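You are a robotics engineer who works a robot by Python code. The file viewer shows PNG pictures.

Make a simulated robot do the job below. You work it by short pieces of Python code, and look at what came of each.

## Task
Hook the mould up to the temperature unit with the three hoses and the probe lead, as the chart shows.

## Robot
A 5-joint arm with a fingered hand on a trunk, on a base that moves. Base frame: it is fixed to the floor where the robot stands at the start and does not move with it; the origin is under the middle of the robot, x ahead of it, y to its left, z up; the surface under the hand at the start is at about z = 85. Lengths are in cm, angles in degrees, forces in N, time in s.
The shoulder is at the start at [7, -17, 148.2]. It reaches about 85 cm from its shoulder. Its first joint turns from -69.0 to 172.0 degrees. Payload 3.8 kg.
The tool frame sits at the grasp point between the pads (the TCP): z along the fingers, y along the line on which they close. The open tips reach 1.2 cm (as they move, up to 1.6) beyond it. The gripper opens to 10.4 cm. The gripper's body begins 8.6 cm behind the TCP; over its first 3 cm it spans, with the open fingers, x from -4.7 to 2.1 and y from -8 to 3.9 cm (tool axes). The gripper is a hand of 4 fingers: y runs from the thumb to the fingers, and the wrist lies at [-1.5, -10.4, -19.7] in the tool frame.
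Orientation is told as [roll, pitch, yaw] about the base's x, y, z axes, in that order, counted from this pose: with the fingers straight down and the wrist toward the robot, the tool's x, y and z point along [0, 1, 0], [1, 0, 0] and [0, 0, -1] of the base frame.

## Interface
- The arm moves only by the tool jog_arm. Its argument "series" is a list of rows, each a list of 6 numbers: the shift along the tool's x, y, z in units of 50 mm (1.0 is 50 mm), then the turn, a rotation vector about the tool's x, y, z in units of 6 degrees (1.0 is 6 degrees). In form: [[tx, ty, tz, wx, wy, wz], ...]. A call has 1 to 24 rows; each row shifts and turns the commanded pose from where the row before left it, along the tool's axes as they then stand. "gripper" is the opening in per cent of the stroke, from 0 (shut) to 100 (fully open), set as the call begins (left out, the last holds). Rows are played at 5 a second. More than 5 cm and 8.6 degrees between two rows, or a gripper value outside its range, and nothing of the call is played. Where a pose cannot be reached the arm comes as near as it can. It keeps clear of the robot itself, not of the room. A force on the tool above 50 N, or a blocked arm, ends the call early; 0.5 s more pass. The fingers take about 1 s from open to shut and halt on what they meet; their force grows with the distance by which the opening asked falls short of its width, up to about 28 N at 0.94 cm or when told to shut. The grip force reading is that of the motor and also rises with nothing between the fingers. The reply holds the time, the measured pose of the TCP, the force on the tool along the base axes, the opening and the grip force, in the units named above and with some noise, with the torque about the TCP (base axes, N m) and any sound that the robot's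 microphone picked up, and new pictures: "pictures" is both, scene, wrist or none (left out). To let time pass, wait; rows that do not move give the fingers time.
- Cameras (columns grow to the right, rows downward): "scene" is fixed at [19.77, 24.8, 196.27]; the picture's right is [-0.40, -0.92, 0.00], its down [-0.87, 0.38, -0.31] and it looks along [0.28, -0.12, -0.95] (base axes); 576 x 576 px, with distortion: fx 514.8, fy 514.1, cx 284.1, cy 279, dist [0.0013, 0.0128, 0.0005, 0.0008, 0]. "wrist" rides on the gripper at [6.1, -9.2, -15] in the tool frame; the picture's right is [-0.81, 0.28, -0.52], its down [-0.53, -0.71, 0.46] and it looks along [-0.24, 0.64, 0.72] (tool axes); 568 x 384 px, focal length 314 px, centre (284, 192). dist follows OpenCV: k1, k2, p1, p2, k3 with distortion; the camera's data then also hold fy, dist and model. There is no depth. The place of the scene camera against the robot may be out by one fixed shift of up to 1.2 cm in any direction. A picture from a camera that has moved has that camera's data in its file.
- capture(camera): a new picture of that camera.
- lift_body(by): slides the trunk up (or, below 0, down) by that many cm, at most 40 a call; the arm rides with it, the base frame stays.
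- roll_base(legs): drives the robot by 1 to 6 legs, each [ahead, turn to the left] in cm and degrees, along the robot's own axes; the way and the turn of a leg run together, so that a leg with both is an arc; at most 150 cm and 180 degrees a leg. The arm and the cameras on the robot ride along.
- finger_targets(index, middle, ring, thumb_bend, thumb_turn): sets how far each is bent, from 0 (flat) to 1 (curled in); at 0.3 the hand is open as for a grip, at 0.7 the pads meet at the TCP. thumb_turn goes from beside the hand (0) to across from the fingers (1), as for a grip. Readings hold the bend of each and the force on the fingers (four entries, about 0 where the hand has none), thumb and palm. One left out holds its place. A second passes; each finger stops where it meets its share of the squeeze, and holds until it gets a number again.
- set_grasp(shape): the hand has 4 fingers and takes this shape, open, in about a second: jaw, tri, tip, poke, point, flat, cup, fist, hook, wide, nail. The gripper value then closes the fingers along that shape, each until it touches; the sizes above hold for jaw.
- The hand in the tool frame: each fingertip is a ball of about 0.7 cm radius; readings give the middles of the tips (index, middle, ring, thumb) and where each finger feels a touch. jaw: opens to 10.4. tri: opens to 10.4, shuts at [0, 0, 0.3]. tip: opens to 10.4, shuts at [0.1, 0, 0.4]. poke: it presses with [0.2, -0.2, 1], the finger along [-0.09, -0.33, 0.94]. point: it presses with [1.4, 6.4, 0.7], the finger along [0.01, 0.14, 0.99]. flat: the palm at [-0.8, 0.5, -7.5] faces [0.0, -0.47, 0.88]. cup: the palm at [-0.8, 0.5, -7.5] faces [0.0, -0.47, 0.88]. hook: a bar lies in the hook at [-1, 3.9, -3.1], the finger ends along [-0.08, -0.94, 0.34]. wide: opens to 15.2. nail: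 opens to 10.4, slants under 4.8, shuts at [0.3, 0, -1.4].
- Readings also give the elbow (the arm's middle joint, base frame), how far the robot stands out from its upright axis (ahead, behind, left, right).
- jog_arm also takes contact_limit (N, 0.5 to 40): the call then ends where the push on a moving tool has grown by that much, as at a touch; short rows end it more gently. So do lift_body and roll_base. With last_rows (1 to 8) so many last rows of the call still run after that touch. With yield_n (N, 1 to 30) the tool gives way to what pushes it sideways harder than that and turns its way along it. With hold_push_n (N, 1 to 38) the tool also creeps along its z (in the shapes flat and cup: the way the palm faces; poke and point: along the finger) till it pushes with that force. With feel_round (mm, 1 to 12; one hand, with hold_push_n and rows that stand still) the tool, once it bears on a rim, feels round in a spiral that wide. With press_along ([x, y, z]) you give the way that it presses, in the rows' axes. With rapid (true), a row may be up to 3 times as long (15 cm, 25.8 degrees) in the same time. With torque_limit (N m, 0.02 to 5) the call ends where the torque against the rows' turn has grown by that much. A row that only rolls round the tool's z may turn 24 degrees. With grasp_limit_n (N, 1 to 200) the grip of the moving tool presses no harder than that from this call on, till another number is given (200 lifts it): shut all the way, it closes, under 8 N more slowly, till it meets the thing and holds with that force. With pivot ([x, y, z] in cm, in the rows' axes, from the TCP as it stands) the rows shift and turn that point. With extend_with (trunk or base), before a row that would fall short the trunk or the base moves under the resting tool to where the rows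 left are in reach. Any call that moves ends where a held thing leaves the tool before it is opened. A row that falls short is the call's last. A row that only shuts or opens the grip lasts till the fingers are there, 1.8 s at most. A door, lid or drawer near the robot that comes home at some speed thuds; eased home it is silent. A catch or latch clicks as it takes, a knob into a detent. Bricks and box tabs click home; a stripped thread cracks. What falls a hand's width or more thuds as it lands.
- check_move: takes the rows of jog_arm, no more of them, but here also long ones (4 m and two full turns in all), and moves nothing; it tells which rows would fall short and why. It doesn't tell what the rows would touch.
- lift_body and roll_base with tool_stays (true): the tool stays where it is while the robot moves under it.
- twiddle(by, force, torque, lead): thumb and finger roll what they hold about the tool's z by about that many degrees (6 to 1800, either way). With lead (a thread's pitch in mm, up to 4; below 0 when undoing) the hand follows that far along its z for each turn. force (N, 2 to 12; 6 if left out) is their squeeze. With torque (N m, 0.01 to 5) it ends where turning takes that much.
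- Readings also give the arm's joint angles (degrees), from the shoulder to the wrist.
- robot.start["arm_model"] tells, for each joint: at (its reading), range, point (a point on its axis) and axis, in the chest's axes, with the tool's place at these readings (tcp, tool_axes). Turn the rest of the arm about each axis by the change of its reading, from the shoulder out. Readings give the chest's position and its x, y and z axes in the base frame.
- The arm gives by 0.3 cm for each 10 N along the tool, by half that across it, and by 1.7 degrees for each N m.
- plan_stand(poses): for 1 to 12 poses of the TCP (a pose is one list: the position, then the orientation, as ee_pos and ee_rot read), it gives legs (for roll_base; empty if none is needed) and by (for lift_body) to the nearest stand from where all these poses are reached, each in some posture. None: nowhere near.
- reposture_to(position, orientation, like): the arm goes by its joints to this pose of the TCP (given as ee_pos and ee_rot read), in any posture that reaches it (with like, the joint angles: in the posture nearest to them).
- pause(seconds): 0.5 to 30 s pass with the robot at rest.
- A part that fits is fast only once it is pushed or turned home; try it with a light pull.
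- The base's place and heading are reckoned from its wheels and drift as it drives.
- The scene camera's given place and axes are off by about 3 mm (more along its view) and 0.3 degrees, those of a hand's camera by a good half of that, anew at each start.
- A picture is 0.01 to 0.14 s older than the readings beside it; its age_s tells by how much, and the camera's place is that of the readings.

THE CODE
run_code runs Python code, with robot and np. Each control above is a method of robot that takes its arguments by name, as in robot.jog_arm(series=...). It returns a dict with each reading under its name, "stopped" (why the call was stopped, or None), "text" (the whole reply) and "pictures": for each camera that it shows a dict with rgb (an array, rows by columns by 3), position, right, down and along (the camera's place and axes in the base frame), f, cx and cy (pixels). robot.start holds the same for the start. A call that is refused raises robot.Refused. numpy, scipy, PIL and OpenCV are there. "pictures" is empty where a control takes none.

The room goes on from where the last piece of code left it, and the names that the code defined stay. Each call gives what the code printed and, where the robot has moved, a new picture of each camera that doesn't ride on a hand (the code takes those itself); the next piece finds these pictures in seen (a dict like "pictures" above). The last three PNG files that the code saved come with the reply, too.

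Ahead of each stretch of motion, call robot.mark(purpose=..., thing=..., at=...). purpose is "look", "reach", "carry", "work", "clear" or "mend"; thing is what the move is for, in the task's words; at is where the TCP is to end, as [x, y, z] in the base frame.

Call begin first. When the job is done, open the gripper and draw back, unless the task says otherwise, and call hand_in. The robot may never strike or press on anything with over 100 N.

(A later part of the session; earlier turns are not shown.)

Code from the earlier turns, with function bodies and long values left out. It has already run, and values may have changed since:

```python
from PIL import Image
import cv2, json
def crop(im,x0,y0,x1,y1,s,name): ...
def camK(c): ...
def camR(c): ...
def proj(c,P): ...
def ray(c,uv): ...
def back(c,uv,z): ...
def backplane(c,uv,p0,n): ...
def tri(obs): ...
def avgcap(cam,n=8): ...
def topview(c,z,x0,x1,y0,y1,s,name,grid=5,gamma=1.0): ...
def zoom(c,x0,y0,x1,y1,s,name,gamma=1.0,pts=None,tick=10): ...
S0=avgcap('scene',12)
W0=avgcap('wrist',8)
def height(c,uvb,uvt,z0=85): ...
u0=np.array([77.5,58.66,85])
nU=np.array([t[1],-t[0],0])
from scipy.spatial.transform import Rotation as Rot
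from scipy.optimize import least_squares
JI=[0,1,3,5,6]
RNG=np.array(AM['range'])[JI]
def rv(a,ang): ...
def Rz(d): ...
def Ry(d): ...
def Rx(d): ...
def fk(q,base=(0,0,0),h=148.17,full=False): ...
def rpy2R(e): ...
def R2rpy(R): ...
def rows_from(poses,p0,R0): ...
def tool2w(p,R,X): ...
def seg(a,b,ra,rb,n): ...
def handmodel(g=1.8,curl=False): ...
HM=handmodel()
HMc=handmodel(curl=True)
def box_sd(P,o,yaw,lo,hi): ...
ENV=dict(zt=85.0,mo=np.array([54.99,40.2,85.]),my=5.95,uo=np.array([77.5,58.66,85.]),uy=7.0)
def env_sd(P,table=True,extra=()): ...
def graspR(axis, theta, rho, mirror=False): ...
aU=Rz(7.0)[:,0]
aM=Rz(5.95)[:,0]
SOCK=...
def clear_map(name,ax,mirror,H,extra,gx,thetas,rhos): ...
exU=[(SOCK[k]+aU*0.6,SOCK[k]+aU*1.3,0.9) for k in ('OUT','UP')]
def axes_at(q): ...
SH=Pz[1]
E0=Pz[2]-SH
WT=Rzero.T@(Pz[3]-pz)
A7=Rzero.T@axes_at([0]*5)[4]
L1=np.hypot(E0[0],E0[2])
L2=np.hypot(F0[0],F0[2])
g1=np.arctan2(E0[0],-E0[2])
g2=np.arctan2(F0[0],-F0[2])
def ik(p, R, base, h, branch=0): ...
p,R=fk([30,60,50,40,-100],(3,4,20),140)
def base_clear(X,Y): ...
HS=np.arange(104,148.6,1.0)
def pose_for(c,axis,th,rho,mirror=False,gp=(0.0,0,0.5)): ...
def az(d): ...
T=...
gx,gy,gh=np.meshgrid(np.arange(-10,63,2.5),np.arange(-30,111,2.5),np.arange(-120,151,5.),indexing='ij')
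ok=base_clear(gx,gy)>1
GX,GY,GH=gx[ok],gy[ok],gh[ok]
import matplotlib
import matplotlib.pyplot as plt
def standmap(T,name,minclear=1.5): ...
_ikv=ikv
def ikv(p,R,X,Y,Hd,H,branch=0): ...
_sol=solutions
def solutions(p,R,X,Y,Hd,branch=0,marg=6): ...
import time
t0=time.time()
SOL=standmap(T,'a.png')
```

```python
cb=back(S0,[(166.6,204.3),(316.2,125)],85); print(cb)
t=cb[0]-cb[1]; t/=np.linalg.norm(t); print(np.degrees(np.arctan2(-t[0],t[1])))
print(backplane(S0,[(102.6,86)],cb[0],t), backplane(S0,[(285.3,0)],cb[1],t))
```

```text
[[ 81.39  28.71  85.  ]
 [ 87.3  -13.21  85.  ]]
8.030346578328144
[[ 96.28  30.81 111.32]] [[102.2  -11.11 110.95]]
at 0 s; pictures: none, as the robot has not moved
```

```python
def chart_sd(P):
    X=(P-np.array([81.39,28.71,85]))@Rz(8.03)@Ry(29.8)
    lo=np.array([0,-42.4,0]);hi=np.array([3,0,30.3]); d=np.abs(X-(lo+hi)/2)-(hi-lo)/2
    return np.linalg.norm(np.maximum(d,0),axis=1)+np.minimum(d.max(1),0)
def env_all(P,table=True,extra=()):
    E=ENV
    ds=[box_sd(P,E['mo'],E['my'],(0,-1.8,0),(16.9,0,18.4)),box_sd(P,E['mo'],E['my'],(0,-28,0),(16.9,-26.2,18.4)),box_sd(P,E['mo'],E['my'],(0.2,-26.2,0),(16.6,-1.8,16.8)),
        box_sd(P,E['uo'],E['uy'],(0,-24,0),(19,0,21.4)),box_sd(P,E['uo'],E['uy'],(-1.1,-20.6,12.6),(0,-15.6,17.6)),chart_sd(P)]
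    if table: ds.append(box_sd(P,(37,60,E['zt']),7.9,(0,-113.5,-4),(62,0,0)))
    for a,b,r in extra:
        t=np.clip((P-a)@(b-a)/((b-a)@(b-a)),0,1); ds.append(np.linalg.norm(P-a-t[:,None]*(b-a),axis=1)-r)
    return np.array(ds)
def env_sd(P,table=True,extra=()): return env_all(P,table,extra).min(0)
print('gauge',backplane(S0,[(100.2,199.5),(88.5,202.5),(112,195.5)],u0-nU*1.0,nU), (backplane(S0,[(100.2,199.5),(88.5,202.5),(112,195.5)],u0-nU*1.0,nU)-ENV['uo'])@Rz(7))
print('block back',(back(S0,[(121.5,230.3),(216,185.7)],101.6)-ENV['mo'])@Rz(5.95))
def cm2(name,ax,mirror,H,extra,gx,thetas,rhos,dev=8):
    print(name,'mirror' if mirror else 'regular','gx',gx); print('   ',np.array(rhos))
    l=np.cross([0,0,1],ax)
    for th in thetas:
        row=[];row2=[]
        for rho in rhos:
            R=graspR(ax,th,rho,mirror)
            p=SOCK[name]-ax*gx-R@np.array([0.1,0,0.5]); P=tool2w(p,R,H[:,:3])
            m=(env_sd(P,extra=extra)-H[:,3]).min(); m2=-9
            for d in (-dev,0,dev):
                P2=(P-ax*1.5-SOCK[name])@rv(R[:,1],np.radians(d)).T+SOCK[name]
                m2=max(m2,(env_sd(P2,extra=extra)-H[:,3]).min())
            row.append(min(m,m2))
        print('%3d'%th,np.round(row,1))
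rh=list(range(-130,111,10))
cm2('IN',aU,False,HM,exU,1.5,[-25,-20,-15,-10,-5,0,5,10],rh)
cm2('IN',aU,True,HMc,exU,1.8,[0,5,10,15,20,25,30],rh)
cm2('IN',aU,True,HMc,exU,2.4,[0,5,10,15,20,25,30],rh)
```

```text
gauge [[ 78.68  40.21 101.46]
 [ 78.41  42.43 102.35]
 [ 78.96  37.81 100.86]] [[ -1.08 -18.46  16.46]
 [ -1.07 -16.22  17.35]
 [ -1.09 -20.88  15.86]]
block back [[ 15.07  -3.48  16.6 ]
 [ 14.71 -24.46  16.6 ]]
IN regular gx 1.5
    [-130 -120 -110 -100  -90  -80  -70  -60  -50  -40  -30  -20  -10    0   10   20   30   40   50   60   70   80   90  100  110]
-25 [-4.9 -5.2 -3.3 -2.8 -2.7 -1.2 -1.7 -1.9 -3.5 -4.1 -4.6 -4.6 -5.1 -6.6 -8.4 -8.  -6.9 -6.1 -5.8 -5.7 -5.7 -5.8 -5.5 -4.  -3.8]
-20 [-5.2 -3.9 -3.  -2.9 -1.8 -0.8 -1.3 -1.4 -2.7 -3.8 -4.2 -4.2 -4.4 -5.6 -7.4 -7.7 -6.4 -5.5 -5.1 -4.7 -4.4 -5.8 -5.5 -3.9 -3.7]
-15 [-4.1 -3.1 -3.3 -2.  -0.7 -0.4 -0.8 -0.9 -2.  -3.1 -3.1 -3.1 -3.2 -4.6 -6.5 -7.4 -5.9 -4.9 -4.3 -4.3 -3.8 -5.9 -5.5 -3.8 -3.5]
-10 [-4.3 -3.1 -2.4 -0.9  0.   0.  -0.2 -0.3 -1.4 -1.8 -1.8 -2.4 -2.4 -3.8 -5.7 -7.1 -5.5 -4.3 -3.7 -3.6 -2.7 -6.  -5.5 -3.8 -3.5]
 -5 [-4.4 -3.  -1.8 -0.5  0.3  0.4  0.3  0.2 -0.7 -0.5 -0.8 -1.3 -1.7 -3.1 -5.  -6.5 -5.1 -3.9 -3.2 -3.  -2.7 -6.  -5.5 -3.8 -3.4]
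  0 [-4.3 -2.9 -1.8 -0.6 -0.   0.1  0.1  0.2 -0.7 -0.5 -0.4 -0.7 -1.6 -2.5 -4.4 -5.1 -4.8 -3.5 -2.7 -2.5 -2.8 -6.  -5.5 -3.8 -3.4]
  5 [-4.2 -3.2 -2.  -1.8 -1.8 -1.5 -1.1 -0.9 -0.7 -0.6 -0.7 -0.7 -1.2 -2.4 -3.7 -3.7 -3.7 -3.2 -2.3 -2.1 -2.4 -5.9 -5.5 -3.8 -3.5]
 10 [-4.1 -3.5 -3.5 -3.5 -3.5 -3.  -2.4 -2.1 -1.8 -1.7 -1.6 -1.7 -2.2 -2.  -2.7 -2.6 -2.3 -2.2 -2.1 -1.8 -2.4 -5.9 -5.5 -3.9 -3.6]
IN mirror gx 1.8
    [-130 -120 -110 -100  -90  -80  -70  -60  -50  -40  -30  -20  -10    0   10   20   30   40   50   60   70   80   90  100  110]
  0 [-3.7 -3.4 -3.4 -3.8 -5.5 -6.  -2.7 -2.7 -2.7 -2.7 -2.8 -2.2 -2.2 -2.2 -2.2 -2.2 -2.2 -2.  -2.  -2.2 -2.4 -2.4 -2.2 -2.2 -2.8]
  5 [-3.7 -3.4 -3.4 -3.8 -5.5 -6.  -2.9 -4.1 -4.1 -4.1 -4.1 -2.7 -2.  -2.  -2.  -2.  -1.8 -1.1 -1.  -1.4 -1.2 -1.  -1.  -1.  -1.9]
 10 [-3.8 -3.5 -3.5 -3.8 -5.5 -6.  -2.9 -5.4 -5.4 -5.4 -5.5 -3.4 -1.4 -1.3 -1.3 -1.1 -0.9 -0.5 -0.7 -1.2 -1.2 -0.5 -0.5 -0.5 -1.9]
 15 [-3.9 -3.6 -3.5 -3.8 -5.5 -5.9 -3.  -5.5 -6.7 -6.7 -6.7 -4.2 -1.9 -0.7 -0.5 -0.3 -0.8 -0.6 -0.7 -1.1 -1.  -0.1 -0.1 -0.6 -1.9]
 20 [-3.8 -3.7 -3.7 -3.9 -5.5 -5.8 -4.1 -5.5 -7.5 -7.9 -7.5 -5.  -2.8 -1.5 -1.3 -1.2 -1.9 -1.5 -0.6 -1.1 -0.6  0.2  0.3 -0.6 -1.9]
 25 [-3.9 -3.9 -3.8 -4.  -5.5 -5.8 -5.3 -5.5 -7.4 -9.  -8.4 -6.  -3.8 -2.5 -2.1 -2.2 -2.5 -1.9 -0.8 -0.8 -0.2  0.1  0.3 -0.6 -1.9]
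 30 [-3.8 -3.8 -4.  -3.9 -5.5 -5.6 -6.  -6.  -7.5 -8.7 -9.4 -7.1 -4.9 -3.2 -3.  -3.1 -2.8 -2.4 -1.4 -0.9 -0.7 -0.3 -0.  -0.6 -1.9]
IN mirror gx 2.4
    [-130 -120 -110 -100  -90  -80  -70  -60  -50  -40  -30  -20  -10    0   10   20   30   40   50   60   70   80   90  100  110]
  0 [-3.7 -3.4 -3.4 -3.8 -5.5 -6.  -3.  -3.3 -3.3 -3.3 -3.4 -2.1 -2.2 -2.2 -2.2 -2.2 -2.2 -1.4 -1.4 -1.6 -1.8 -1.8 -1.7 -1.6 -2.5]
  5 [-3.7 -3.4 -3.4 -3.8 -5.5 -6.  -2.9 -4.7 -4.7 -4.7 -4.7 -2.7 -1.4 -1.4 -1.4 -1.4 -1.2 -0.7 -0.6 -1.4 -1.2 -0.6 -0.4 -0.5 -1.8]
 10 [-3.8 -3.5 -3.5 -3.8 -5.5 -6.  -3.  -5.5 -6.  -6.  -6.  -3.4 -1.1 -0.8 -0.7 -0.5 -0.4 -0.1 -0.7 -1.1 -1.  -0.1  0.1 -0.5 -1.9]
 15 [-3.9 -3.6 -3.5 -3.8 -5.5 -5.9 -3.1 -5.5 -7.3 -7.3 -6.7 -4.2 -1.9 -1.  -0.8 -0.9 -1.4 -1.1 -0.6 -0.9 -0.6  0.2  0.3 -0.6 -1.9]
 20 [-3.8 -3.7 -3.7 -3.9 -5.5 -5.8 -4.7 -5.5 -7.5 -8.5 -7.5 -5.  -2.8 -2.1 -1.8 -1.8 -2.2 -1.5 -0.8 -0.6 -0.3  0.1  0.2 -0.6 -1.9]
 25 [-3.9 -3.9 -3.8 -4.  -5.5 -5.8 -5.3 -5.6 -7.4 -9.4 -8.4 -6.  -3.8 -2.7 -2.7 -2.8 -2.6 -1.9 -1.3 -1.  -0.7 -0.2 -0.1 -0.7 -1.9]
 30 [-3.8 -3.8 -4.  -3.9 -5.5 -5.6 -6.  -6.6 -7.5 -9.2 -9.4 -7.1 -4.9 -3.6 -3.5 -3.4 -2.7 -2.4 -1.5 -1.4 -1.  -0.5 -0.4 -0.7 -1.9]
at 0 s; pictures: none, as the robot has not moved
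```

```python
def listsol(p,R,cx,cy,hds=np.arange(-60,130,1.),every=1,br=(0,1)):
    out=[]
    for b in br:
        s=solutions(p,R,np.full(len(hds),cx*1.),np.full(len(hds),cy*1.),hds,b); out.append(s[s[:,-1]>1])
    s=np.vstack(out)
    if len(s)>4: s=s[np.linspace(0,len(s)-1,4).astype(int)]
    return s
T['INr']=[pose_for(SOCK['IN']-aU*1.5,aU,-3,r) for r in (-65,-80)]
for cx,cy in [(12,35),(6,55),(10,75)]:
    print('=====',cx,cy,base_clear(np.array([cx*1.]),np.array([cy*1.])))
    for k in ('K1','A','D','R1','B1','G1','INm','INr','OUT','UP'):
        for i,(p,R) in enumerate(T[k]):
            if k in('A','D') and i in(0,3): continue
            if k in('OUT','UP','INm') and i!=1: continue
            if k=='K1' and i: continue
            s=listsol(p,R,cx,cy)
            if len(s): print(k,i); print(np.round(s[:,2:]).astype(int))
```

```text
===== 12 35 [4.6]
K1 0
[[  65  146   11   21   63 -108  162    6]]
A 1
[[  53  144  -24   22  118 -106  148    8]
 [  54  146  -25   21  115 -103  150    8]
 [  55  147  -26   21  112 -100  151    8]]
D 1
[[  21  138  -14   25  123 -108  116    9]
 [  23  141  -17   25  118 -101  119    9]
 [  25  144  -19   25  113  -95  122    9]
 [  28  148  -21   25  106  -88  125    9]]
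D 2
[[  41  141  -31   36  120 -108  142    8]
 [  43  143  -33   35  117 -104  145    8]
 [  45  145  -34   35  113 -101  147    8]
 [  48  147  -35   34  108  -96  150    8]]
R1 0
[[ 44 133 -56  80  65  -2 135  11]
 [ 52 137 -52  68  53   4 129  10]
 [ 61 140 -45  57  34  15 123   9]
 [ 84 131 144 135  31 -60 -51   2]]
B1 0
[[ 19 129 -53  82 127 -32  91  11]
 [ 28 137 -52  59 113 -23  76  11]
 [ 36 146 -47  43  94 -11  65  11]
 [ 11 123 -51 104 135 -34 107  11]]
G1 0
[[ 29 134 -52  80  94 -15 106   8]
 [ 41 144 -44  56  73  -3  91   8]
 [  7 119 -50 126 109 -15 135   8]
 [ 19 127 -53 101 104 -18 119   8]]
INm 1
[[  76  137    7   40   55 -100  -55    2]
 [  78  140    8   40   47  -94  -54    3]
 [  80  142   10   39   39  -88  -53    3]
 [  83  144   12   39   27  -80  -52    3]]
INr 0
[[  32  105  -43  140   81   53  -96    4]
 [  36  114  -51  133   82   44 -102    4]
 [  40  119  -56  127   81   40 -105    4]
 [  45  124  -60  119   79   38 -109    4]]
INr 1
[[  69  131  -57   77   57   54 -128    1]
 [  73  132  -56   72   52   57 -129    1]
 [  77  133  -56   68   47   60 -130    1]
 [  51  122  -53  100   74   47 -118    1]]
OUT 1
[[  96  139    4   45   31 -108  141    7]
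 [  97  140    4   45   27 -105  141    7]]
UP 1
[[  79  141   19   38   51 -108  139    8]
 [  81  144   20   37   41 -101  140    8]
 [  83  146   22   37   32  -94  141    8]
 [  85  147   23   38   25  -89  142    8]]
===== 6 55 [3.92]
K1 0
[[  48  142    5   29   73 -106  146    8]
 [  49  144    5   28   69 -102  147    9]
 [  50  146    6   28   64  -98  147    9]
 [  51  148    6   28   60  -94  148   10]]
A 1
[[  17  137   -5   24  115 -107  108    8]
 [  19  141   -8   24  109  -99  111    8]
 [  21  145  -10   24  104  -92  114    8]
 [  23  148  -11   24   98  -87  116    8]]
A 2
[[  35  139  -22   37  115 -108  132    8]
 [  37  142  -24   36  111 -103  135    8]
 [  40  145  -26   36  106  -98  138    8]
 [  43  148  -27   35  100  -92  141    8]]
D 1
[[  -7  130   20   20  100 -106   77    9]
 [  -5  138   14   20   91  -93   81    9]
 [  -3  143   12   21   84  -83   83    9]
 [  -1  147   10   21   76  -75   86    9]]
D 2
[[   7  129    4   37  112 -107   94    8]
 [  11  136   -4   38  104  -96  103    8]
 [  16  142  -10   39   95  -85  110    8]
 [  21  147  -14   39   86  -76  117    8]]
B1 0
[[  21  135  -53   78   81   14   89   11]
 [  36  143  -49   58   58   26   80   11]
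 [  -8  110  -39  129  101   17  120   11]
 [  72  130  154  140   57 -105  -94    9]]
G1 0
[[ 35 128 -51  78  41  35 109   7]
 [ 45 129 -49  68  23  46 106   6]
 [ 12 116 -52 111  63  28 124   8]
 [ 61 118 134 120  25 -83 -69   3]]
INm 1
[[ 57 131   5  48  66 -96 -70   1]
 [ 61 136   4  46  54 -86 -66   3]
 [ 66 140   5  44  38 -74 -63   3]
 [ 71 143   8  44  21 -63 -61   3]]
INr 0
[[  31  105  -58  127   40   84 -113    3]
 [  32  107  -59  126   41   82 -115    3]]
OUT 1
[[  76  134  -11   52   56 -109  135    7]
 [  79  137  -10   50   47 -103  137    7]
 [  82  139   -8   49   37  -96  138    7]
 [  85  140   -6   48   28  -90  139    7]]
UP 1
[[  61  136   12   43   67 -108  126    8]
 [  63  140   11   42   60 -101  128    8]
 [  66  145   11   41   48  -92  131    8]
 [  69  148   13   40   36  -83  132    8]]
===== 10 75 [2.72]
K1 0
[[  27  136    0   35   91 -108  129   10]
 [  29  139   -2   34   85 -101  132   11]
 [  32  144   -3   33   75  -93  135   12]
 [  35  148   -2   32   65  -84  137   12]]
A 1
[[ -13  132   15   18  104 -104   73    8]
 [ -11  138   10   19   97  -92   77    8]
 [  -9  143    7   19   89  -83   79    8]
 [  -7  147    6   20   83  -75   82    8]]
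A 2
[[   1  129    0   37  118 -107   92    8]
 [   7  138  -12   39  109  -92  104    8]
 [  13  143  -19   40  100  -82  114    8]
 [  19  148  -23   41   92  -73  121    8]]
D 1
[[ -27  115   53   17   73 -105   50    9]
 [ -26  135   40   15   55  -76   55    9]
 [ -24  142   40   16   41  -62   56    9]
 [ -22  145   43   17   27  -51   57    9]]
D 2
[[-16 120  33  31  91 -99  60   8]
 [-11 135  18  32  79 -76  72   8]
 [ -6 142  13  34  68 -63  79   8]
 [ -1 147  11  36  57 -53  84   8]]
B1 0
[[  -8  106  -45  119   59   56  108   11]
 [  -4  112  -48  112   58   52  104   11]
 [   0  116  -50  106   57   51  100   11]
 [  42  115  132  115   21 -102  -88   11]]
INm 1
[[  31  113   16   53   92 -108  -96    3]
 [  39  130    0   50   73  -86  -79    3]
 [  47  138   -4   47   55  -71  -70    3]
 [  56  144   -2   45   30  -53  -65    3]]
OUT 1
[[  54  129  -23   60   80 -109  133    7]
 [  61  135  -25   54   66  -99  139    7]
 [  68  140  -24   49   50  -88  143    7]
 [  76  143  -20   44   27  -74  145    7]]
UP 1
[[  41  133    3   46   86 -107  116    8]
 [  44  139    0   44   78  -98  120    8]
 [  47  143   -1   43   69  -91  124    8]
 [  51  147   -2   41   58  -82  127    8]]
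at 0 s; pictures: none, as the robot has not moved
```

```python
from scipy.optimize import brentq
zoom(S0,75,280,135,335,16,'a.png',0.55)
def solve_rho(c,axis,th,base,h,mirror=False,gp=(0,0,0.5),br=0,rng=(-60,60),near=0):
    def f(r):
        p,R=pose_for(c,axis,th,r,mirror,gp); s=ik(p,R,base,h,br)
        return np.nan if s is None else s[1]
    rs=np.arange(rng[0],rng[1]+1,2.); v=np.array([f(r) for r in rs])
    roots=[brentq(f,rs[i],rs[i+1]) for i in range(len(rs)-1) if v[i]*v[i+1]<=0]
    if not roots: return None
    r=min(roots,key=lambda x:abs(x-near)); p,R=pose_for(c,axis,th,r,mirror,gp)
    return r,ik(p,R,base,h,br)[0],p,R
for b in [(6,55,51),(6,55,47),(6,62,44),(6,62,40),(7,50,55),(7,50,58)]:
    print(b,base_clear(np.array([b[0]*1.]),np.array([b[1]*1.])))
    for nm,c,a in [('K1',(63.5,47.5,85.9),az(-14)),('K2',(65,52.7,85.9),az(-15)),('A',SOCK['A']-aM*1.5,aM),('A-',SOCK['A']-aM*6,aM),('D',SOCK['D']-aM*1.5,aM)]:
        s=solve_rho(c,a,10,b,148.2); print('  ',nm,None if s is None else (round(s[0],1),s[1]))
```

```text
(6, 55, 51) [3.92]
   K1 (-0.5, array([  6.69,  27.27,  57.83, -92.52, 148.29]))
   K2 (-5.6, array([ 12.67,  24.92,  53.72, -90.21, 149.05]))
   A (6.9, array([-32.2 ,  36.  ,  97.86, -95.25, 149.33]))
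   A- (3.8, array([-39.51,  34.72, 104.46, -93.3 , 153.81]))
   D (20.6, array([-41.36,  43.78,  78.98, -80.49, 153.41]))
(6, 55, 47) [3.92]
   K1 (-5.4, array([  7.22,  25.59,  60.85, -90.46, 146.4 ]))
   K2 (-10.5, array([ 12.94,  22.92,  56.68, -88.01, 147.29]))
   A (3.3, array([-29.86,  35.5 ,  98.93, -93.38, 145.52]))
   A- (0.5, array([-37.31,  34.51, 105.35, -91.56, 149.94]))
   D (17.6, array([-39.01,  44.69,  80.95, -79.54, 150.  ]))
(6, 62, 44) [3.53]
   K1 (-2.5, array([  5.  ,  28.4 ,  59.84, -88.31, 143.03]))
   K2 (-7.4, array([ 10.35,  25.64,  57.05, -87.19, 143.77]))
   A (7.0, array([-33.24,  39.49,  95.33, -88.33, 145.29]))
   A- (4.6, array([-40.88,  38.94, 101.49, -86.74, 150.26]))
   D (18.6, array([-39.46,  47.12,  72.49, -69.88, 148.59]))
(6, 62, 40) [3.53]
   K1 (-6.9, array([  6.31,  26.62,  61.66, -86.29, 140.56]))
   K2 (-11.8, array([ 11.41,  23.58,  58.71, -84.96, 141.46]))
   A (3.8, array([-30.2 ,  38.77,  96.02, -86.93, 140.82]))
   A- (1.9, array([-37.98,  38.55, 102.13, -85.55, 145.78]))
   D (16.0, array([-36.25,  47.67,  74.06, -69.35, 144.33]))
(7, 50, 55) [3.63]
   K1 (-0.1, array([  7.55,  25.78,  57.95, -95.56, 151.96]))
   K2 (-5.3, array([ 13.84,  23.66,  53.03, -92.43, 152.76]))
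   A (5.4, array([-31.39,  33.08, 100.49, -99.23, 151.85]))
   A- (1.4, array([-38.67,  31.39, 107.28, -96.53, 156.09]))
   D (20.7, array([-42.13,  41.07,  84.3 , -87.36, 156.11]))
(7, 50, 58) [3.63]
   K1 (3.9, array([  7.82,  26.91,  54.36, -96.82, 152.88]))
   K2 (-1.4, array([ 14.33,  25.05,  49.35, -93.69, 153.6 ]))
   A (8.5, array([ -32.56,   33.17,   99.23, -100.99,  154.19]))
   A- (4.3, array([-39.75,  31.28, 106.28, -98.28, 158.5 ]))
   D (23.3, array([-43.22,  40.06,  82.39, -88.24, 158.06]))
at 0 s; pictures: a.png
```

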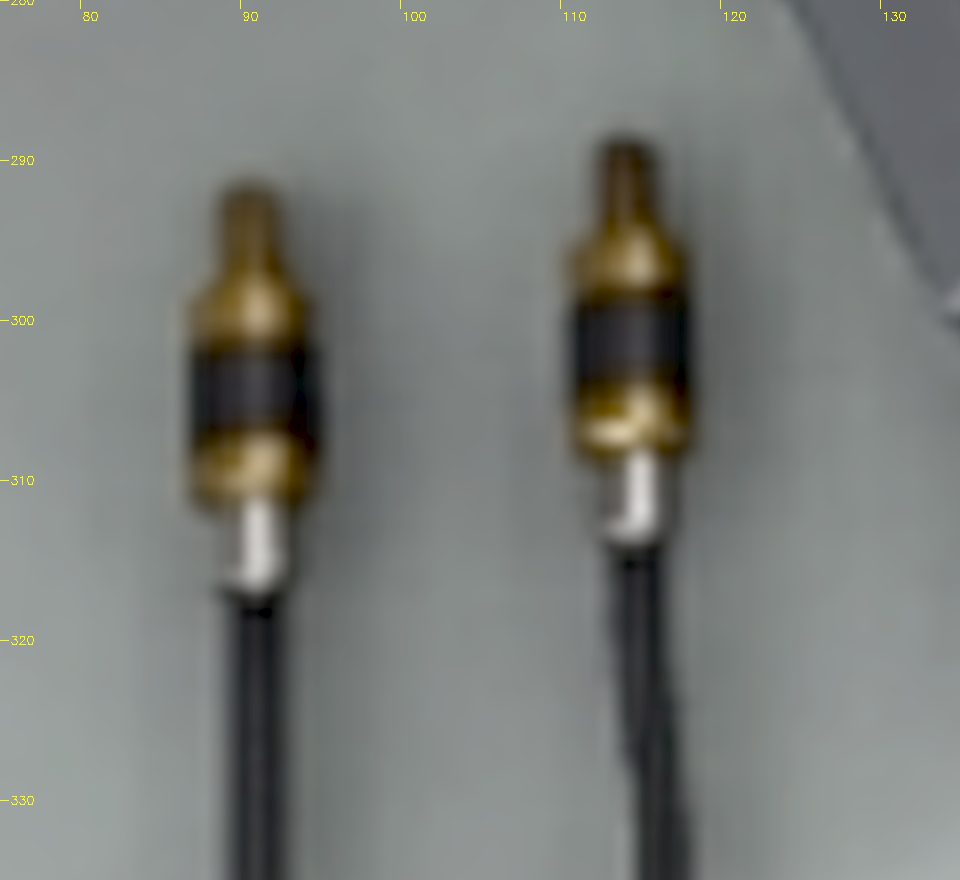

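```python
LAST=robot.start
def upd(r,show=True):
    global LAST; LAST=r
    if show:
        print('t',r['time_s'],'stop',r['stopped'],'pos',r['ee_pos'],'rot',r['ee_rot'],'F',r['force'],'gap',r['finger_gap'],'gf',r['gripper_force'])
        print('   q',[r['joint angles'][i] for i in JI],'base',r['robot x, y, heading'],'chest',r['chest position'])
        for ln in r['text'].split('\n'):
            if ln.split(':')[0] not in robot.start: print('   |',ln)
    return r
def cur():
    r=LAST; ca=np.array(r['chest axes']); cp=r['chest position']
    return np.array(r['ee_pos']),rpy2R(r['ee_rot']),np.array(r['joint angles'])[JI],(cp[0],cp[1],np.degrees(np.arctan2(ca[0][1],ca[0][0]))),cp[2]
K1=back(S0,[(113.9,288.7),(114.6,313.8),(114.4,301.6)],85.9); K2=back(S0,[(90.6,291.5),(91,317),(90.9,304.3)],85.9); print(K1,K2)
robot.mark(purpose='reach',thing='black hose, first plug',at=[63.3,47.5,86.3])
r=upd(robot.roll_base(legs=[[0,84],[58.3,0],[0,-35]]))
print({k:v for k,v in r['pictures']['scene'].items() if k!='rgb'})
```

```text
[[65.8  46.47 85.9 ]
 [60.18 48.08 85.9 ]
 [62.88 47.27 85.9 ]] [[67.24 51.45 85.9 ]
 [61.55 53.07 85.9 ]
 [64.35 52.25 85.9 ]]
t 8.7 stop None pos [60.75, 74.88, 115.25] rot [-0.1, 0.0, 50.6] F [0.3, 0.5, 0.0] gap 10.35 gf 0.1
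   q [-53.0, 136.1, 114.3, -24.3, 136.1] base [3.69, 57.02, 50.8] chest [3.79, 57.2, 148.21]
{'position': array([ 19.76,  24.8 , 196.27]), 'right': array([-0.4 , -0.92,  0.  ]), 'down': array([-0.87,  0.38, -0.31]), 'along': array([ 0.28, -0.12, -0.95]), 'f': 514.8, 'cx': 284.1, 'cy': 279.0, 'fy': 514.1, 'dist': array([0.  , 0.01, 0.  , 0.  , 0.  ]), 'model': 'radial', 'age_s': 0.047}
at 9 s; pictures: scene
```

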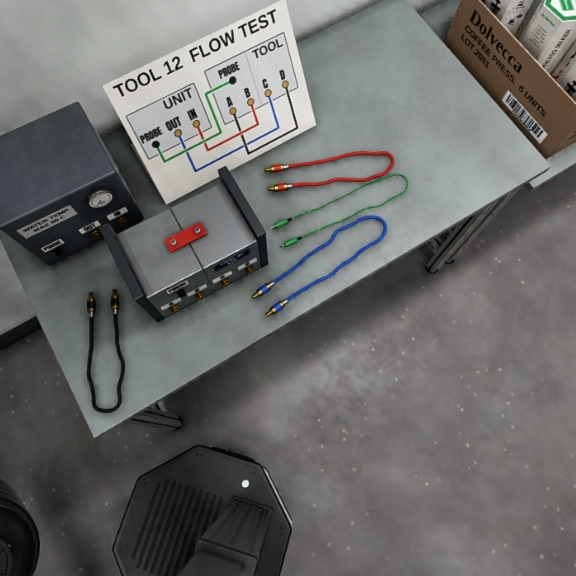

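```python
from scipy.interpolate import PchipInterpolator
CAMP=np.array([6.1,-9.2,-15.]); _R=rpy2R([0,0,-0.1]); CAMR=np.array([_R.T@W0[k] for k in ('right','down','along')])
def wcam(p,R):
    return dict(position=p+R@CAMP,right=R@CAMR[0],down=R@CAMR[1],along=R@CAMR[2],f=314.5,cx=284.,cy=192.)
def clearance(q,base,h,H=HM,table=True,extra=()):
    p,R,J=fk(q,base,h,True); P=tool2w(p,R,H[:,:3]); a=(env_sd(P,table,extra)-H[:,3]).min()
    t=np.linspace(0,1,8)[:,None]; b=min((env_sd(J[1]+(J[2]-J[1])*t)-6).min(),(env_sd(J[2]+(J[3]-J[2])*t)-(5.5-1.5*t[:,0])).min())
    return a,b
def retime(qs,base,h,vmax=3.5,wmax=7.0,jmax=9.0,ease=True):
    # qs: dense joint path -> joint samples per row
    P=[fk(q,base,h) for q in qs]
    ds=[max(np.linalg.norm(P[i+1][0]-P[i][0])/vmax,np.degrees(Rot.from_matrix(P[i][1].T@P[i+1][1]).magnitude())/wmax,np.abs(qs[i+1]-qs[i]).max()/jmax,1e-9) for i in range(len(qs)-1)]
    s=np.r_[0,np.cumsum(ds)]; L=s[-1]
    if ease:
        n=max(2,int(np.ceil(L+1.2)))
        while True:
            v=np.minimum(1,np.minimum(np.arange(1,n+1)*0.45,np.arange(n,0,-1)*0.35))
            if v.sum()>=L: break
            n+=1
    else:
        n=max(1,int(np.ceil(L))); v=np.ones(n)
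    u=np.cumsum(v)/v.sum()*L
    return np.array([[np.interp(x,s,qs[:,j]) for j in range(5)] for x in u])
def jspline(vias,n=120):
    V=np.array(vias,float); d=np.r_[0,np.cumsum(np.linalg.norm(np.diff(V,axis=0),axis=1)+1e-6)]
    return PchipInterpolator(d,V)(np.linspace(0,d[-1],n))
def plan_rows(qs,report=True,H=HM,extra=(),**kw):
    p0,R0,q0,base,h=cur()
    Q=retime(qs,base,h,**kw); poses=[fk(q,base,h) for q in Q]
    rows=rows_from(poses,p0,R0)
    if report:
        cl=np.array([clearance(q,base,h,H,extra=extra) for q in Q]); print('rows',len(rows),'max',np.abs(rows).max(0),'hand clear',cl[:,0].min().round(1),'at',cl[:,0].argmin(),'arm',cl[:,1].min().round(1))
    return rows,poses
p0,R0,q0,base,h=cur(); print(fk(q0,base,h)[0],p0,base)
for nm,uv in [('led0',(444.3,474.2)),('led1',(245,483.3))]:
    print(nm,[back(S0,uv,z)[0] for z in (12,15,18)])
print(Rz(base[2])@np.array([-9,-20,0])+np.r_[base[:2],0])
aK=az(-16)
for c,th in [((55,52,106),35),((58,50,102),30),((61,48.5,94),18),((62.9,47.3,85.9),10)]:
    s=solve_rho(c,aK,th,base,h); print(c,th,s[0],s[1],clearance(s[1],base,h)); cam=wcam(s[2],s[3])
    print(cam['position'],proj(cam,[SOCK['IN'],SOCK['OUT'],SOCK['UP'],SOCK['A'],K1[2],K2[2]]).round().tolist())
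```

```text
[ 60.77  74.94 115.37] [ 60.75  74.88 115.25] (3.79, 57.2, np.float64(50.59206532858464))
led0 [array([ -9.52, -20.87,  12.  ]), array([ -9.04, -20.13,  15.  ]), array([ -8.57, -19.39,  18.  ])]
led1 [array([14.24, 41.4 , 12.  ]), array([14.33, 41.13, 15.  ]), array([14.42, 40.86, 18.  ])]
[13.53 37.55  0.  ]
(55, 52, 106) 35 -15.642633210309606 [ -17.52   35.54  124.34 -120.94  179.49] (np.float64(8.909232772393723), np.float64(21.297641371760605))
[ 52.5   57.39 124.08] [[114.0, 205.0], [107.0, 253.0], [94.0, 329.0], [298.0, 160.0], [235.0, 267.0], [221.0, 310.0]]
(58, 50, 102) 30 -6.644745050445662 [ -12.63   35.3   109.69 -117.93  169.79] (np.float64(5.637632740929465), np.float64(18.27556956063218))
[ 57.62  57.63 119.43] [[93.0, 209.0], [77.0, 264.0], [48.0, 361.0], [312.0, 177.0], [232.0, 293.0], [212.0, 344.0]]
(61, 48.5, 94) 18 1.180589186879321 [  -1.88   31.75   82.1  -108.45  155.38] (np.float64(3.6753968124287453), np.float64(14.211833570848437))
[ 64.6   57.39 110.43] [[46.0, 146.0], [10.0, 215.0], [-69.0, 362.0], [338.0, 158.0], [230.0, 285.0], [200.0, 352.0]]
(62.9, 47.3, 85.9) 10 1.0723161722228225 [  9.91  28.83  50.57 -90.09 147.17] (np.float64(0.04339975311762889), np.float64(11.7986115887145))
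[ 68.71  55.52 102.05] [[22.0, 28.0], [-41.0, 111.0], [-229.0, 353.0], [404.0, 111.0], [276.0, 255.0], [244.0, 344.0]]
at 9 s; pictures: none, as the robot has not moved
```

```python
for c,a,th in [((59,50,100),0,35),((59,50,100),-16,35),((59,50,100),5,45),((60,51,100),0,40),((60,50,98),0,30)]:
    s=solve_rho(c,az(a),th,base,h); print(c,a,th,round(s[0]),s[1],np.round(clearance(s[1],base,h,handmodel(5)),1)); cam=wcam(s[2],s[3])
    print('   ',cam['position'],proj(cam,[SOCK['IN'],SOCK['OUT'],SOCK['UP'],SOCK['A'],K1[2],K2[2]]).round().tolist())
s=solve_rho((60,51,100),az(0),40,base,h); qh=s[1]
for vias in ([q0,qh],[q0,[-42,85,120,-55,140],qh],[q0,[-40,85,112,-60,140],[-18,48,112,-92,146],qh]):
    qs=jspline(vias); rows,poses=plan_rows(qs,H=handmodel(10),vmax=4.5,wmax=8); print(np.array([p for p,R in poses])[::2].round().tolist())
```

```text
(59, 50, 100) 0 35 -15 [-25.18  40.45 113.29 -95.41 171.98] [ 2.7 17.8]
    [ 55.11  54.78 118.  ] [[152.0, 157.0], [131.0, 207.0], [95.0, 289.0], [371.0, 156.0], [265.0, 263.0], [237.0, 308.0]]
(59, 50, 100) -16 35 -15 [ -16.86   35.77  108.84 -106.54  178.8 ] [ 3.5 17.7]
    [ 56.56  55.6  118.02] [[112.0, 197.0], [102.0, 254.0], [85.0, 349.0], [332.0, 144.0], [257.0, 272.0], [240.0, 324.0]]
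(59, 50, 100) 5 45 -36 [ -41.04   50.34  115.41  -67.2  -160.17] [ 2.3 15.8]
    [ 52.51  47.94 117.77] [[169.0, 123.0], [161.0, 179.0], [149.0, 257.0], [398.0, 92.0], [294.0, 217.0], [273.0, 261.0]]
(60, 51, 100) 0 40 -23 [ -27.45   41.75  113.26  -87.25 -179.23] [ 3.4 17.5]
    [ 54.71  53.37 118.12] [[170.0, 145.0], [156.0, 197.0], [133.0, 277.0], [391.0, 122.0], [290.0, 240.0], [267.0, 285.0]]
(60, 50, 98) 0 30 -10 [-19.75  37.85 106.45 -96.95 163.14] [ 2.8 16.4]
    [ 57.53  56.09 115.86] [[143.0, 145.0], [116.0, 196.0], [68.0, 283.0], [377.0, 161.0], [259.0, 265.0], [226.0, 312.0]]
rows 37 max [0.4  0.25 0.15 0.38 0.94 1.06] hand clear 0.3 at 32 arm 17.2
[[61.0, 74.0, 115.0], [64.0, 72.0, 116.0], [67.0, 70.0, 116.0], [69.0, 68.0, 117.0], [71.0, 65.0, 117.0], [73.0, 62.0, 117.0], [74.0, 60.0, 118.0], [74.0, 57.0, 118.0], [75.0, 55.0, 118.0], [75.0, 53.0, 117.0], [74.0, 51.0, 116.0], [73.0, 50.0, 115.0], [72.0, 49.0, 114.0], [71.0, 49.0, 112.0], [69.0, 49.0, 110.0], [67.0, 49.0, 107.0], [64.0, 49.0, 105.0], [61.0, 50.0, 102.0], [60.0, 51.0, 100.0]]
rows 48 max [0.63 0.16 0.13 0.51 0.91 1.25] hand clear 1.2 at 47 arm 17.5
[[61.0, 74.0, 115.0], [64.0, 71.0, 116.0], [65.0, 68.0, 115.0], [66.0, 64.0, 113.0], [65.0, 60.0, 111.0], [64.0, 56.0, 108.0], [62.0, 54.0, 106.0], [60.0, 53.0, 104.0], [59.0, 51.0, 103.0], [58.0, 50.0, 102.0], [57.0, 49.0, 102.0], [57.0, 48.0, 102.0], [57.0, 47.0, 102.0], [57.0, 47.0, 103.0], [58.0, 46.0, 103.0], [58.0, 46.0, 103.0], [59.0, 46.0, 103.0], [59.0, 47.0, 103.0], [60.0, 48.0, 103.0], [60.0, 48.0, 103.0], [60.0, 49.0, 103.0], [60.0, 50.0, 102.0], [60.0, 50.0, 101.0], [60.0, 51.0, 101.0]]
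rows 59 max [0.56 0.36 0.14 0.59 0.86 1.31] hand clear 1.2 at 58 arm 17.5
[[62.0, 74.0, 115.0], [66.0, 71.0, 115.0], [69.0, 66.0, 115.0], [71.0, 62.0, 115.0], [72.0, 57.0, 113.0], [72.0, 54.0, 112.0], [70.0, 52.0, 110.0], [68.0, 52.0, 108.0], [65.0, 54.0, 105.0], [63.0, 54.0, 103.0], [62.0, 54.0, 102.0], [60.0, 53.0, 102.0], [59.0, 53.0, 101.0], [59.0, 52.0, 101.0], [58.0, 51.0, 101.0], [58.0, 50.0, 101.0], [58.0, 49.0, 101.0], [58.0, 48.0, 102.0], [58.0, 47.0, 102.0], [59.0, 47.0, 103.0], [59.0, 46.0, 103.0], [60.0, 47.0, 103.0], [61.0, 47.0, 104.0], [61.0, 47.0, 103.0], [61.0, 48.0, 103.0], [61.0, 49.0, 103.0], [61.0, 49.0, 102.0], [61.0, 50.0, 102.0], [60.0, 51.0, 101.0], [60.0, 51.0, 100.0]]
at 9 s; pictures: none, as the robot has not moved
```

```python
def optpath(qa,qb,base,h,N=9,H=HM,marg=3.0,extra=(),init=None,tcp=None,wrot=0.25,wj=0.12,table=True,wt=1.0):
    Hs=H[::2]
    Q=np.linspace(qa,qb,N+2)[1:-1] if init is None else jspline(init,N+2)[1:-1]
    lo=np.tile(RNG[:,0]+3,N); hi=np.tile(RNG[:,1]-3,N)
    def res(x):
        QQ=np.vstack([qa,x.reshape(N,5),qb]); F=[fk(q,base,h,True) for q in QQ]
        P=np.array([f[0] for f in F]); Rm=np.array([f[1] for f in F])
        out=[np.diff(P,axis=0).ravel(),(np.diff(Rm,axis=0).ravel()*40*wrot),np.diff(QQ,axis=0).ravel()*wj,np.diff(QQ,2,axis=0).ravel()*wj,np.diff(P,2,axis=0).ravel()]
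        pts=np.vstack([tool2w(f[0],f[1],Hs[:,:3]) for f in F[1:-1]]); d=(env_sd(pts,table,extra).reshape(N,-1)-Hs[:,3])
        m=np.broadcast_to(marg,(N,))[:,None]
        out.append(6*np.maximum(m-d,0).ravel())
        ap=np.vstack([[f[2][2],(f[2][2]+f[2][3])/2] for f in F[1:-1]]); out.append(6*np.maximum(8.5-env_sd(ap),0))
        if tcp is not None: out.append(((P[1:-1]-tcp)*wt).ravel())
        return np.concatenate(out)
    s=least_squares(res,np.clip(Q.ravel(),lo+0.1,hi-0.1),bounds=(lo,hi),max_nfev=40)
    return jspline(np.vstack([qa,s.x.reshape(N,5),qb]))
s=solve_rho((59,53,100),az(0),28,base,h); qh=s[1]; print(s[0],qh,clearance(qh,base,h,handmodel(5)))
cam=wcam(s[2],s[3]);print(proj(cam,[SOCK['IN'],SOCK['OUT'],SOCK['UP'],SOCK['A'],K1[2],K2[2]]).round().tolist())
qs=optpath(q0,qh,base,h,H=handmodel(5),marg=5)
rows,poses=plan_rows(qs,H=handmodel(5),vmax=4.5,wmax=8); print(np.array([p for p,R in poses])[::2].round().tolist()); print(qs[::12])
```

```text
-11.009668649689786 [ -16.08   35.64  110.5  -103.98  159.71] (np.float64(5.797511522710301), np.float64(18.245174864799186))
[[152.0, 129.0], [127.0, 174.0], [87.0, 249.0], [365.0, 148.0], [258.0, 239.0], [228.0, 279.0]]
rows 21 max [0.29 0.24 0.1  0.61 0.58 1.18] hand clear 5.8 at 20 arm 18.2
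[[61.0, 74.0, 115.0], [61.0, 71.0, 114.0], [60.0, 68.0, 113.0], [60.0, 65.0, 112.0], [60.0, 62.0, 110.0], [60.0, 60.0, 109.0], [60.0, 58.0, 107.0], [59.0, 57.0, 105.0], [59.0, 55.0, 103.0], [59.0, 54.0, 101.0], [59.0, 53.0, 100.0]]
[[-53.   136.1  114.3  -24.3  136.1 ]
 [-51.59 123.94 118.21 -30.98 138.03]
 [-49.93 111.36 121.23 -37.47 139.14]
 [-47.82  98.6  123.39 -43.9  139.63]
 [-45.11  86.02 124.78 -50.69 139.85]
 [-41.71  74.05 125.39 -58.29 140.24]
 [-37.57  63.12 125.19 -66.98 141.43]
 [-32.71  53.67 123.77 -76.6  143.93]
 [-27.29  45.95 120.9  -86.56 148.04]
 [-21.52  39.9  116.32 -96.11 153.66]]
at 9 s; pictures: none, as the robot has not moved
```

```python
def go(rows,**kw):
    out=None
    n=int(np.ceil(len(rows)/24)); k=int(np.ceil(len(rows)/n))
    for i in range(0,len(rows),k):
        out=robot.jog_arm(series=rows[i:i+k],**kw); upd(out)
        if out['stopped']: break
    return out
print(robot.check_move(series=rows)['text'][:200])
r=go(rows,gripper=36); print(poses[-1][0],R2rpy(poses[-1][1]),r['fingertips'],r['bend'])
W1=avgcap('wrist'); S1=avgcap('scene',6)
zoom(W1,0,0,568,384,2.4,'a.png',0.7,list(SOCK.values())+[K1[0],K2[0]],tick=20)
```

```text
every row is in reach
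fingertips at the last pose, as now bent (base frame): [[59.4, 47.2, 99.3], [57.9, 47.3, 98.5], [56.2, 47.4, 98.0], [58.8, 58.7, 101.4]]
t 13.3 stop None pos [58.67, 52.94, 100.26] rot [27.9, 11.2, -90.1] F [-0.6, 0.4, -0.1] gap 3.8 gf 0.2
   q [-15.9, 35.5, 110.6, -104.1, 159.7] base [3.69, 57.02, 50.8] chest [3.7, 57.04, 148.15]
   | joints allow a turn about the tool's z of: [0.0, 0.0]
[ 58.77  52.91 100.44] [ 27.99  11.02 -90.  ] [[0.59, 2.6, 0.46], [-1.1, 2.6, 0.41], [-2.78, 2.72, -0.03], [-0.02, -2.7, 0.37]] [0.56, 0.56, 0.55, 0.55, 1.0]
at 13 s; pictures: scene, a.png
```

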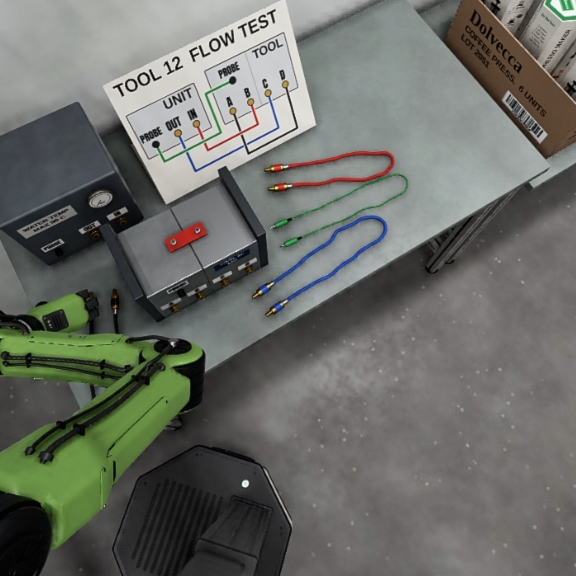

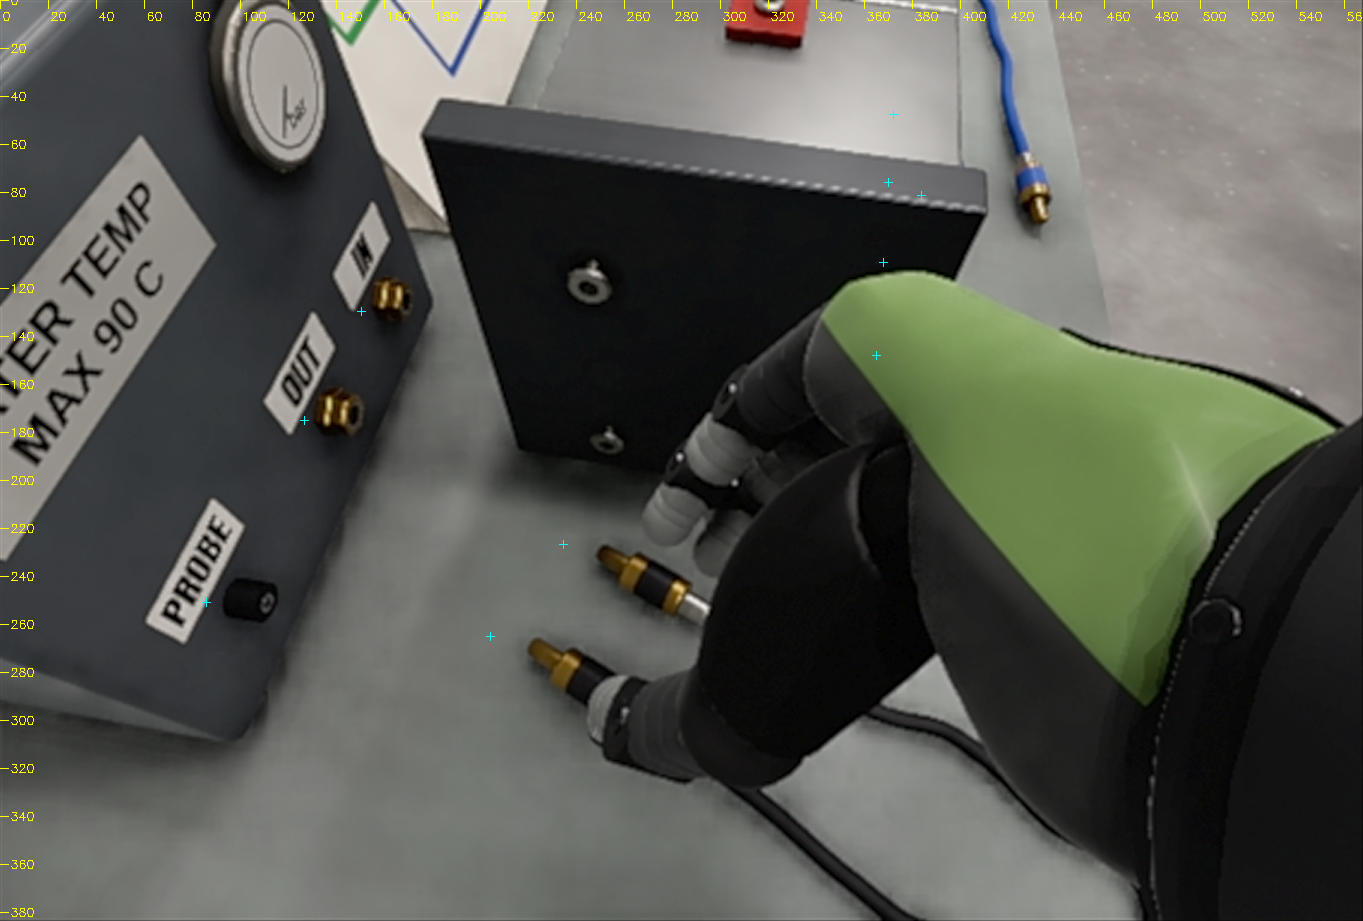

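```python
zoom(W1,90,75,230,205,8,'a.png',0.6)
zoom(W1,60,195,310,325,5.5,'b.png',0.6)
zoom(W1,165,0,450,110,5,'c.png',0.6)
```

```text
at 13 s; pictures: a.png, b.png, c.png
```

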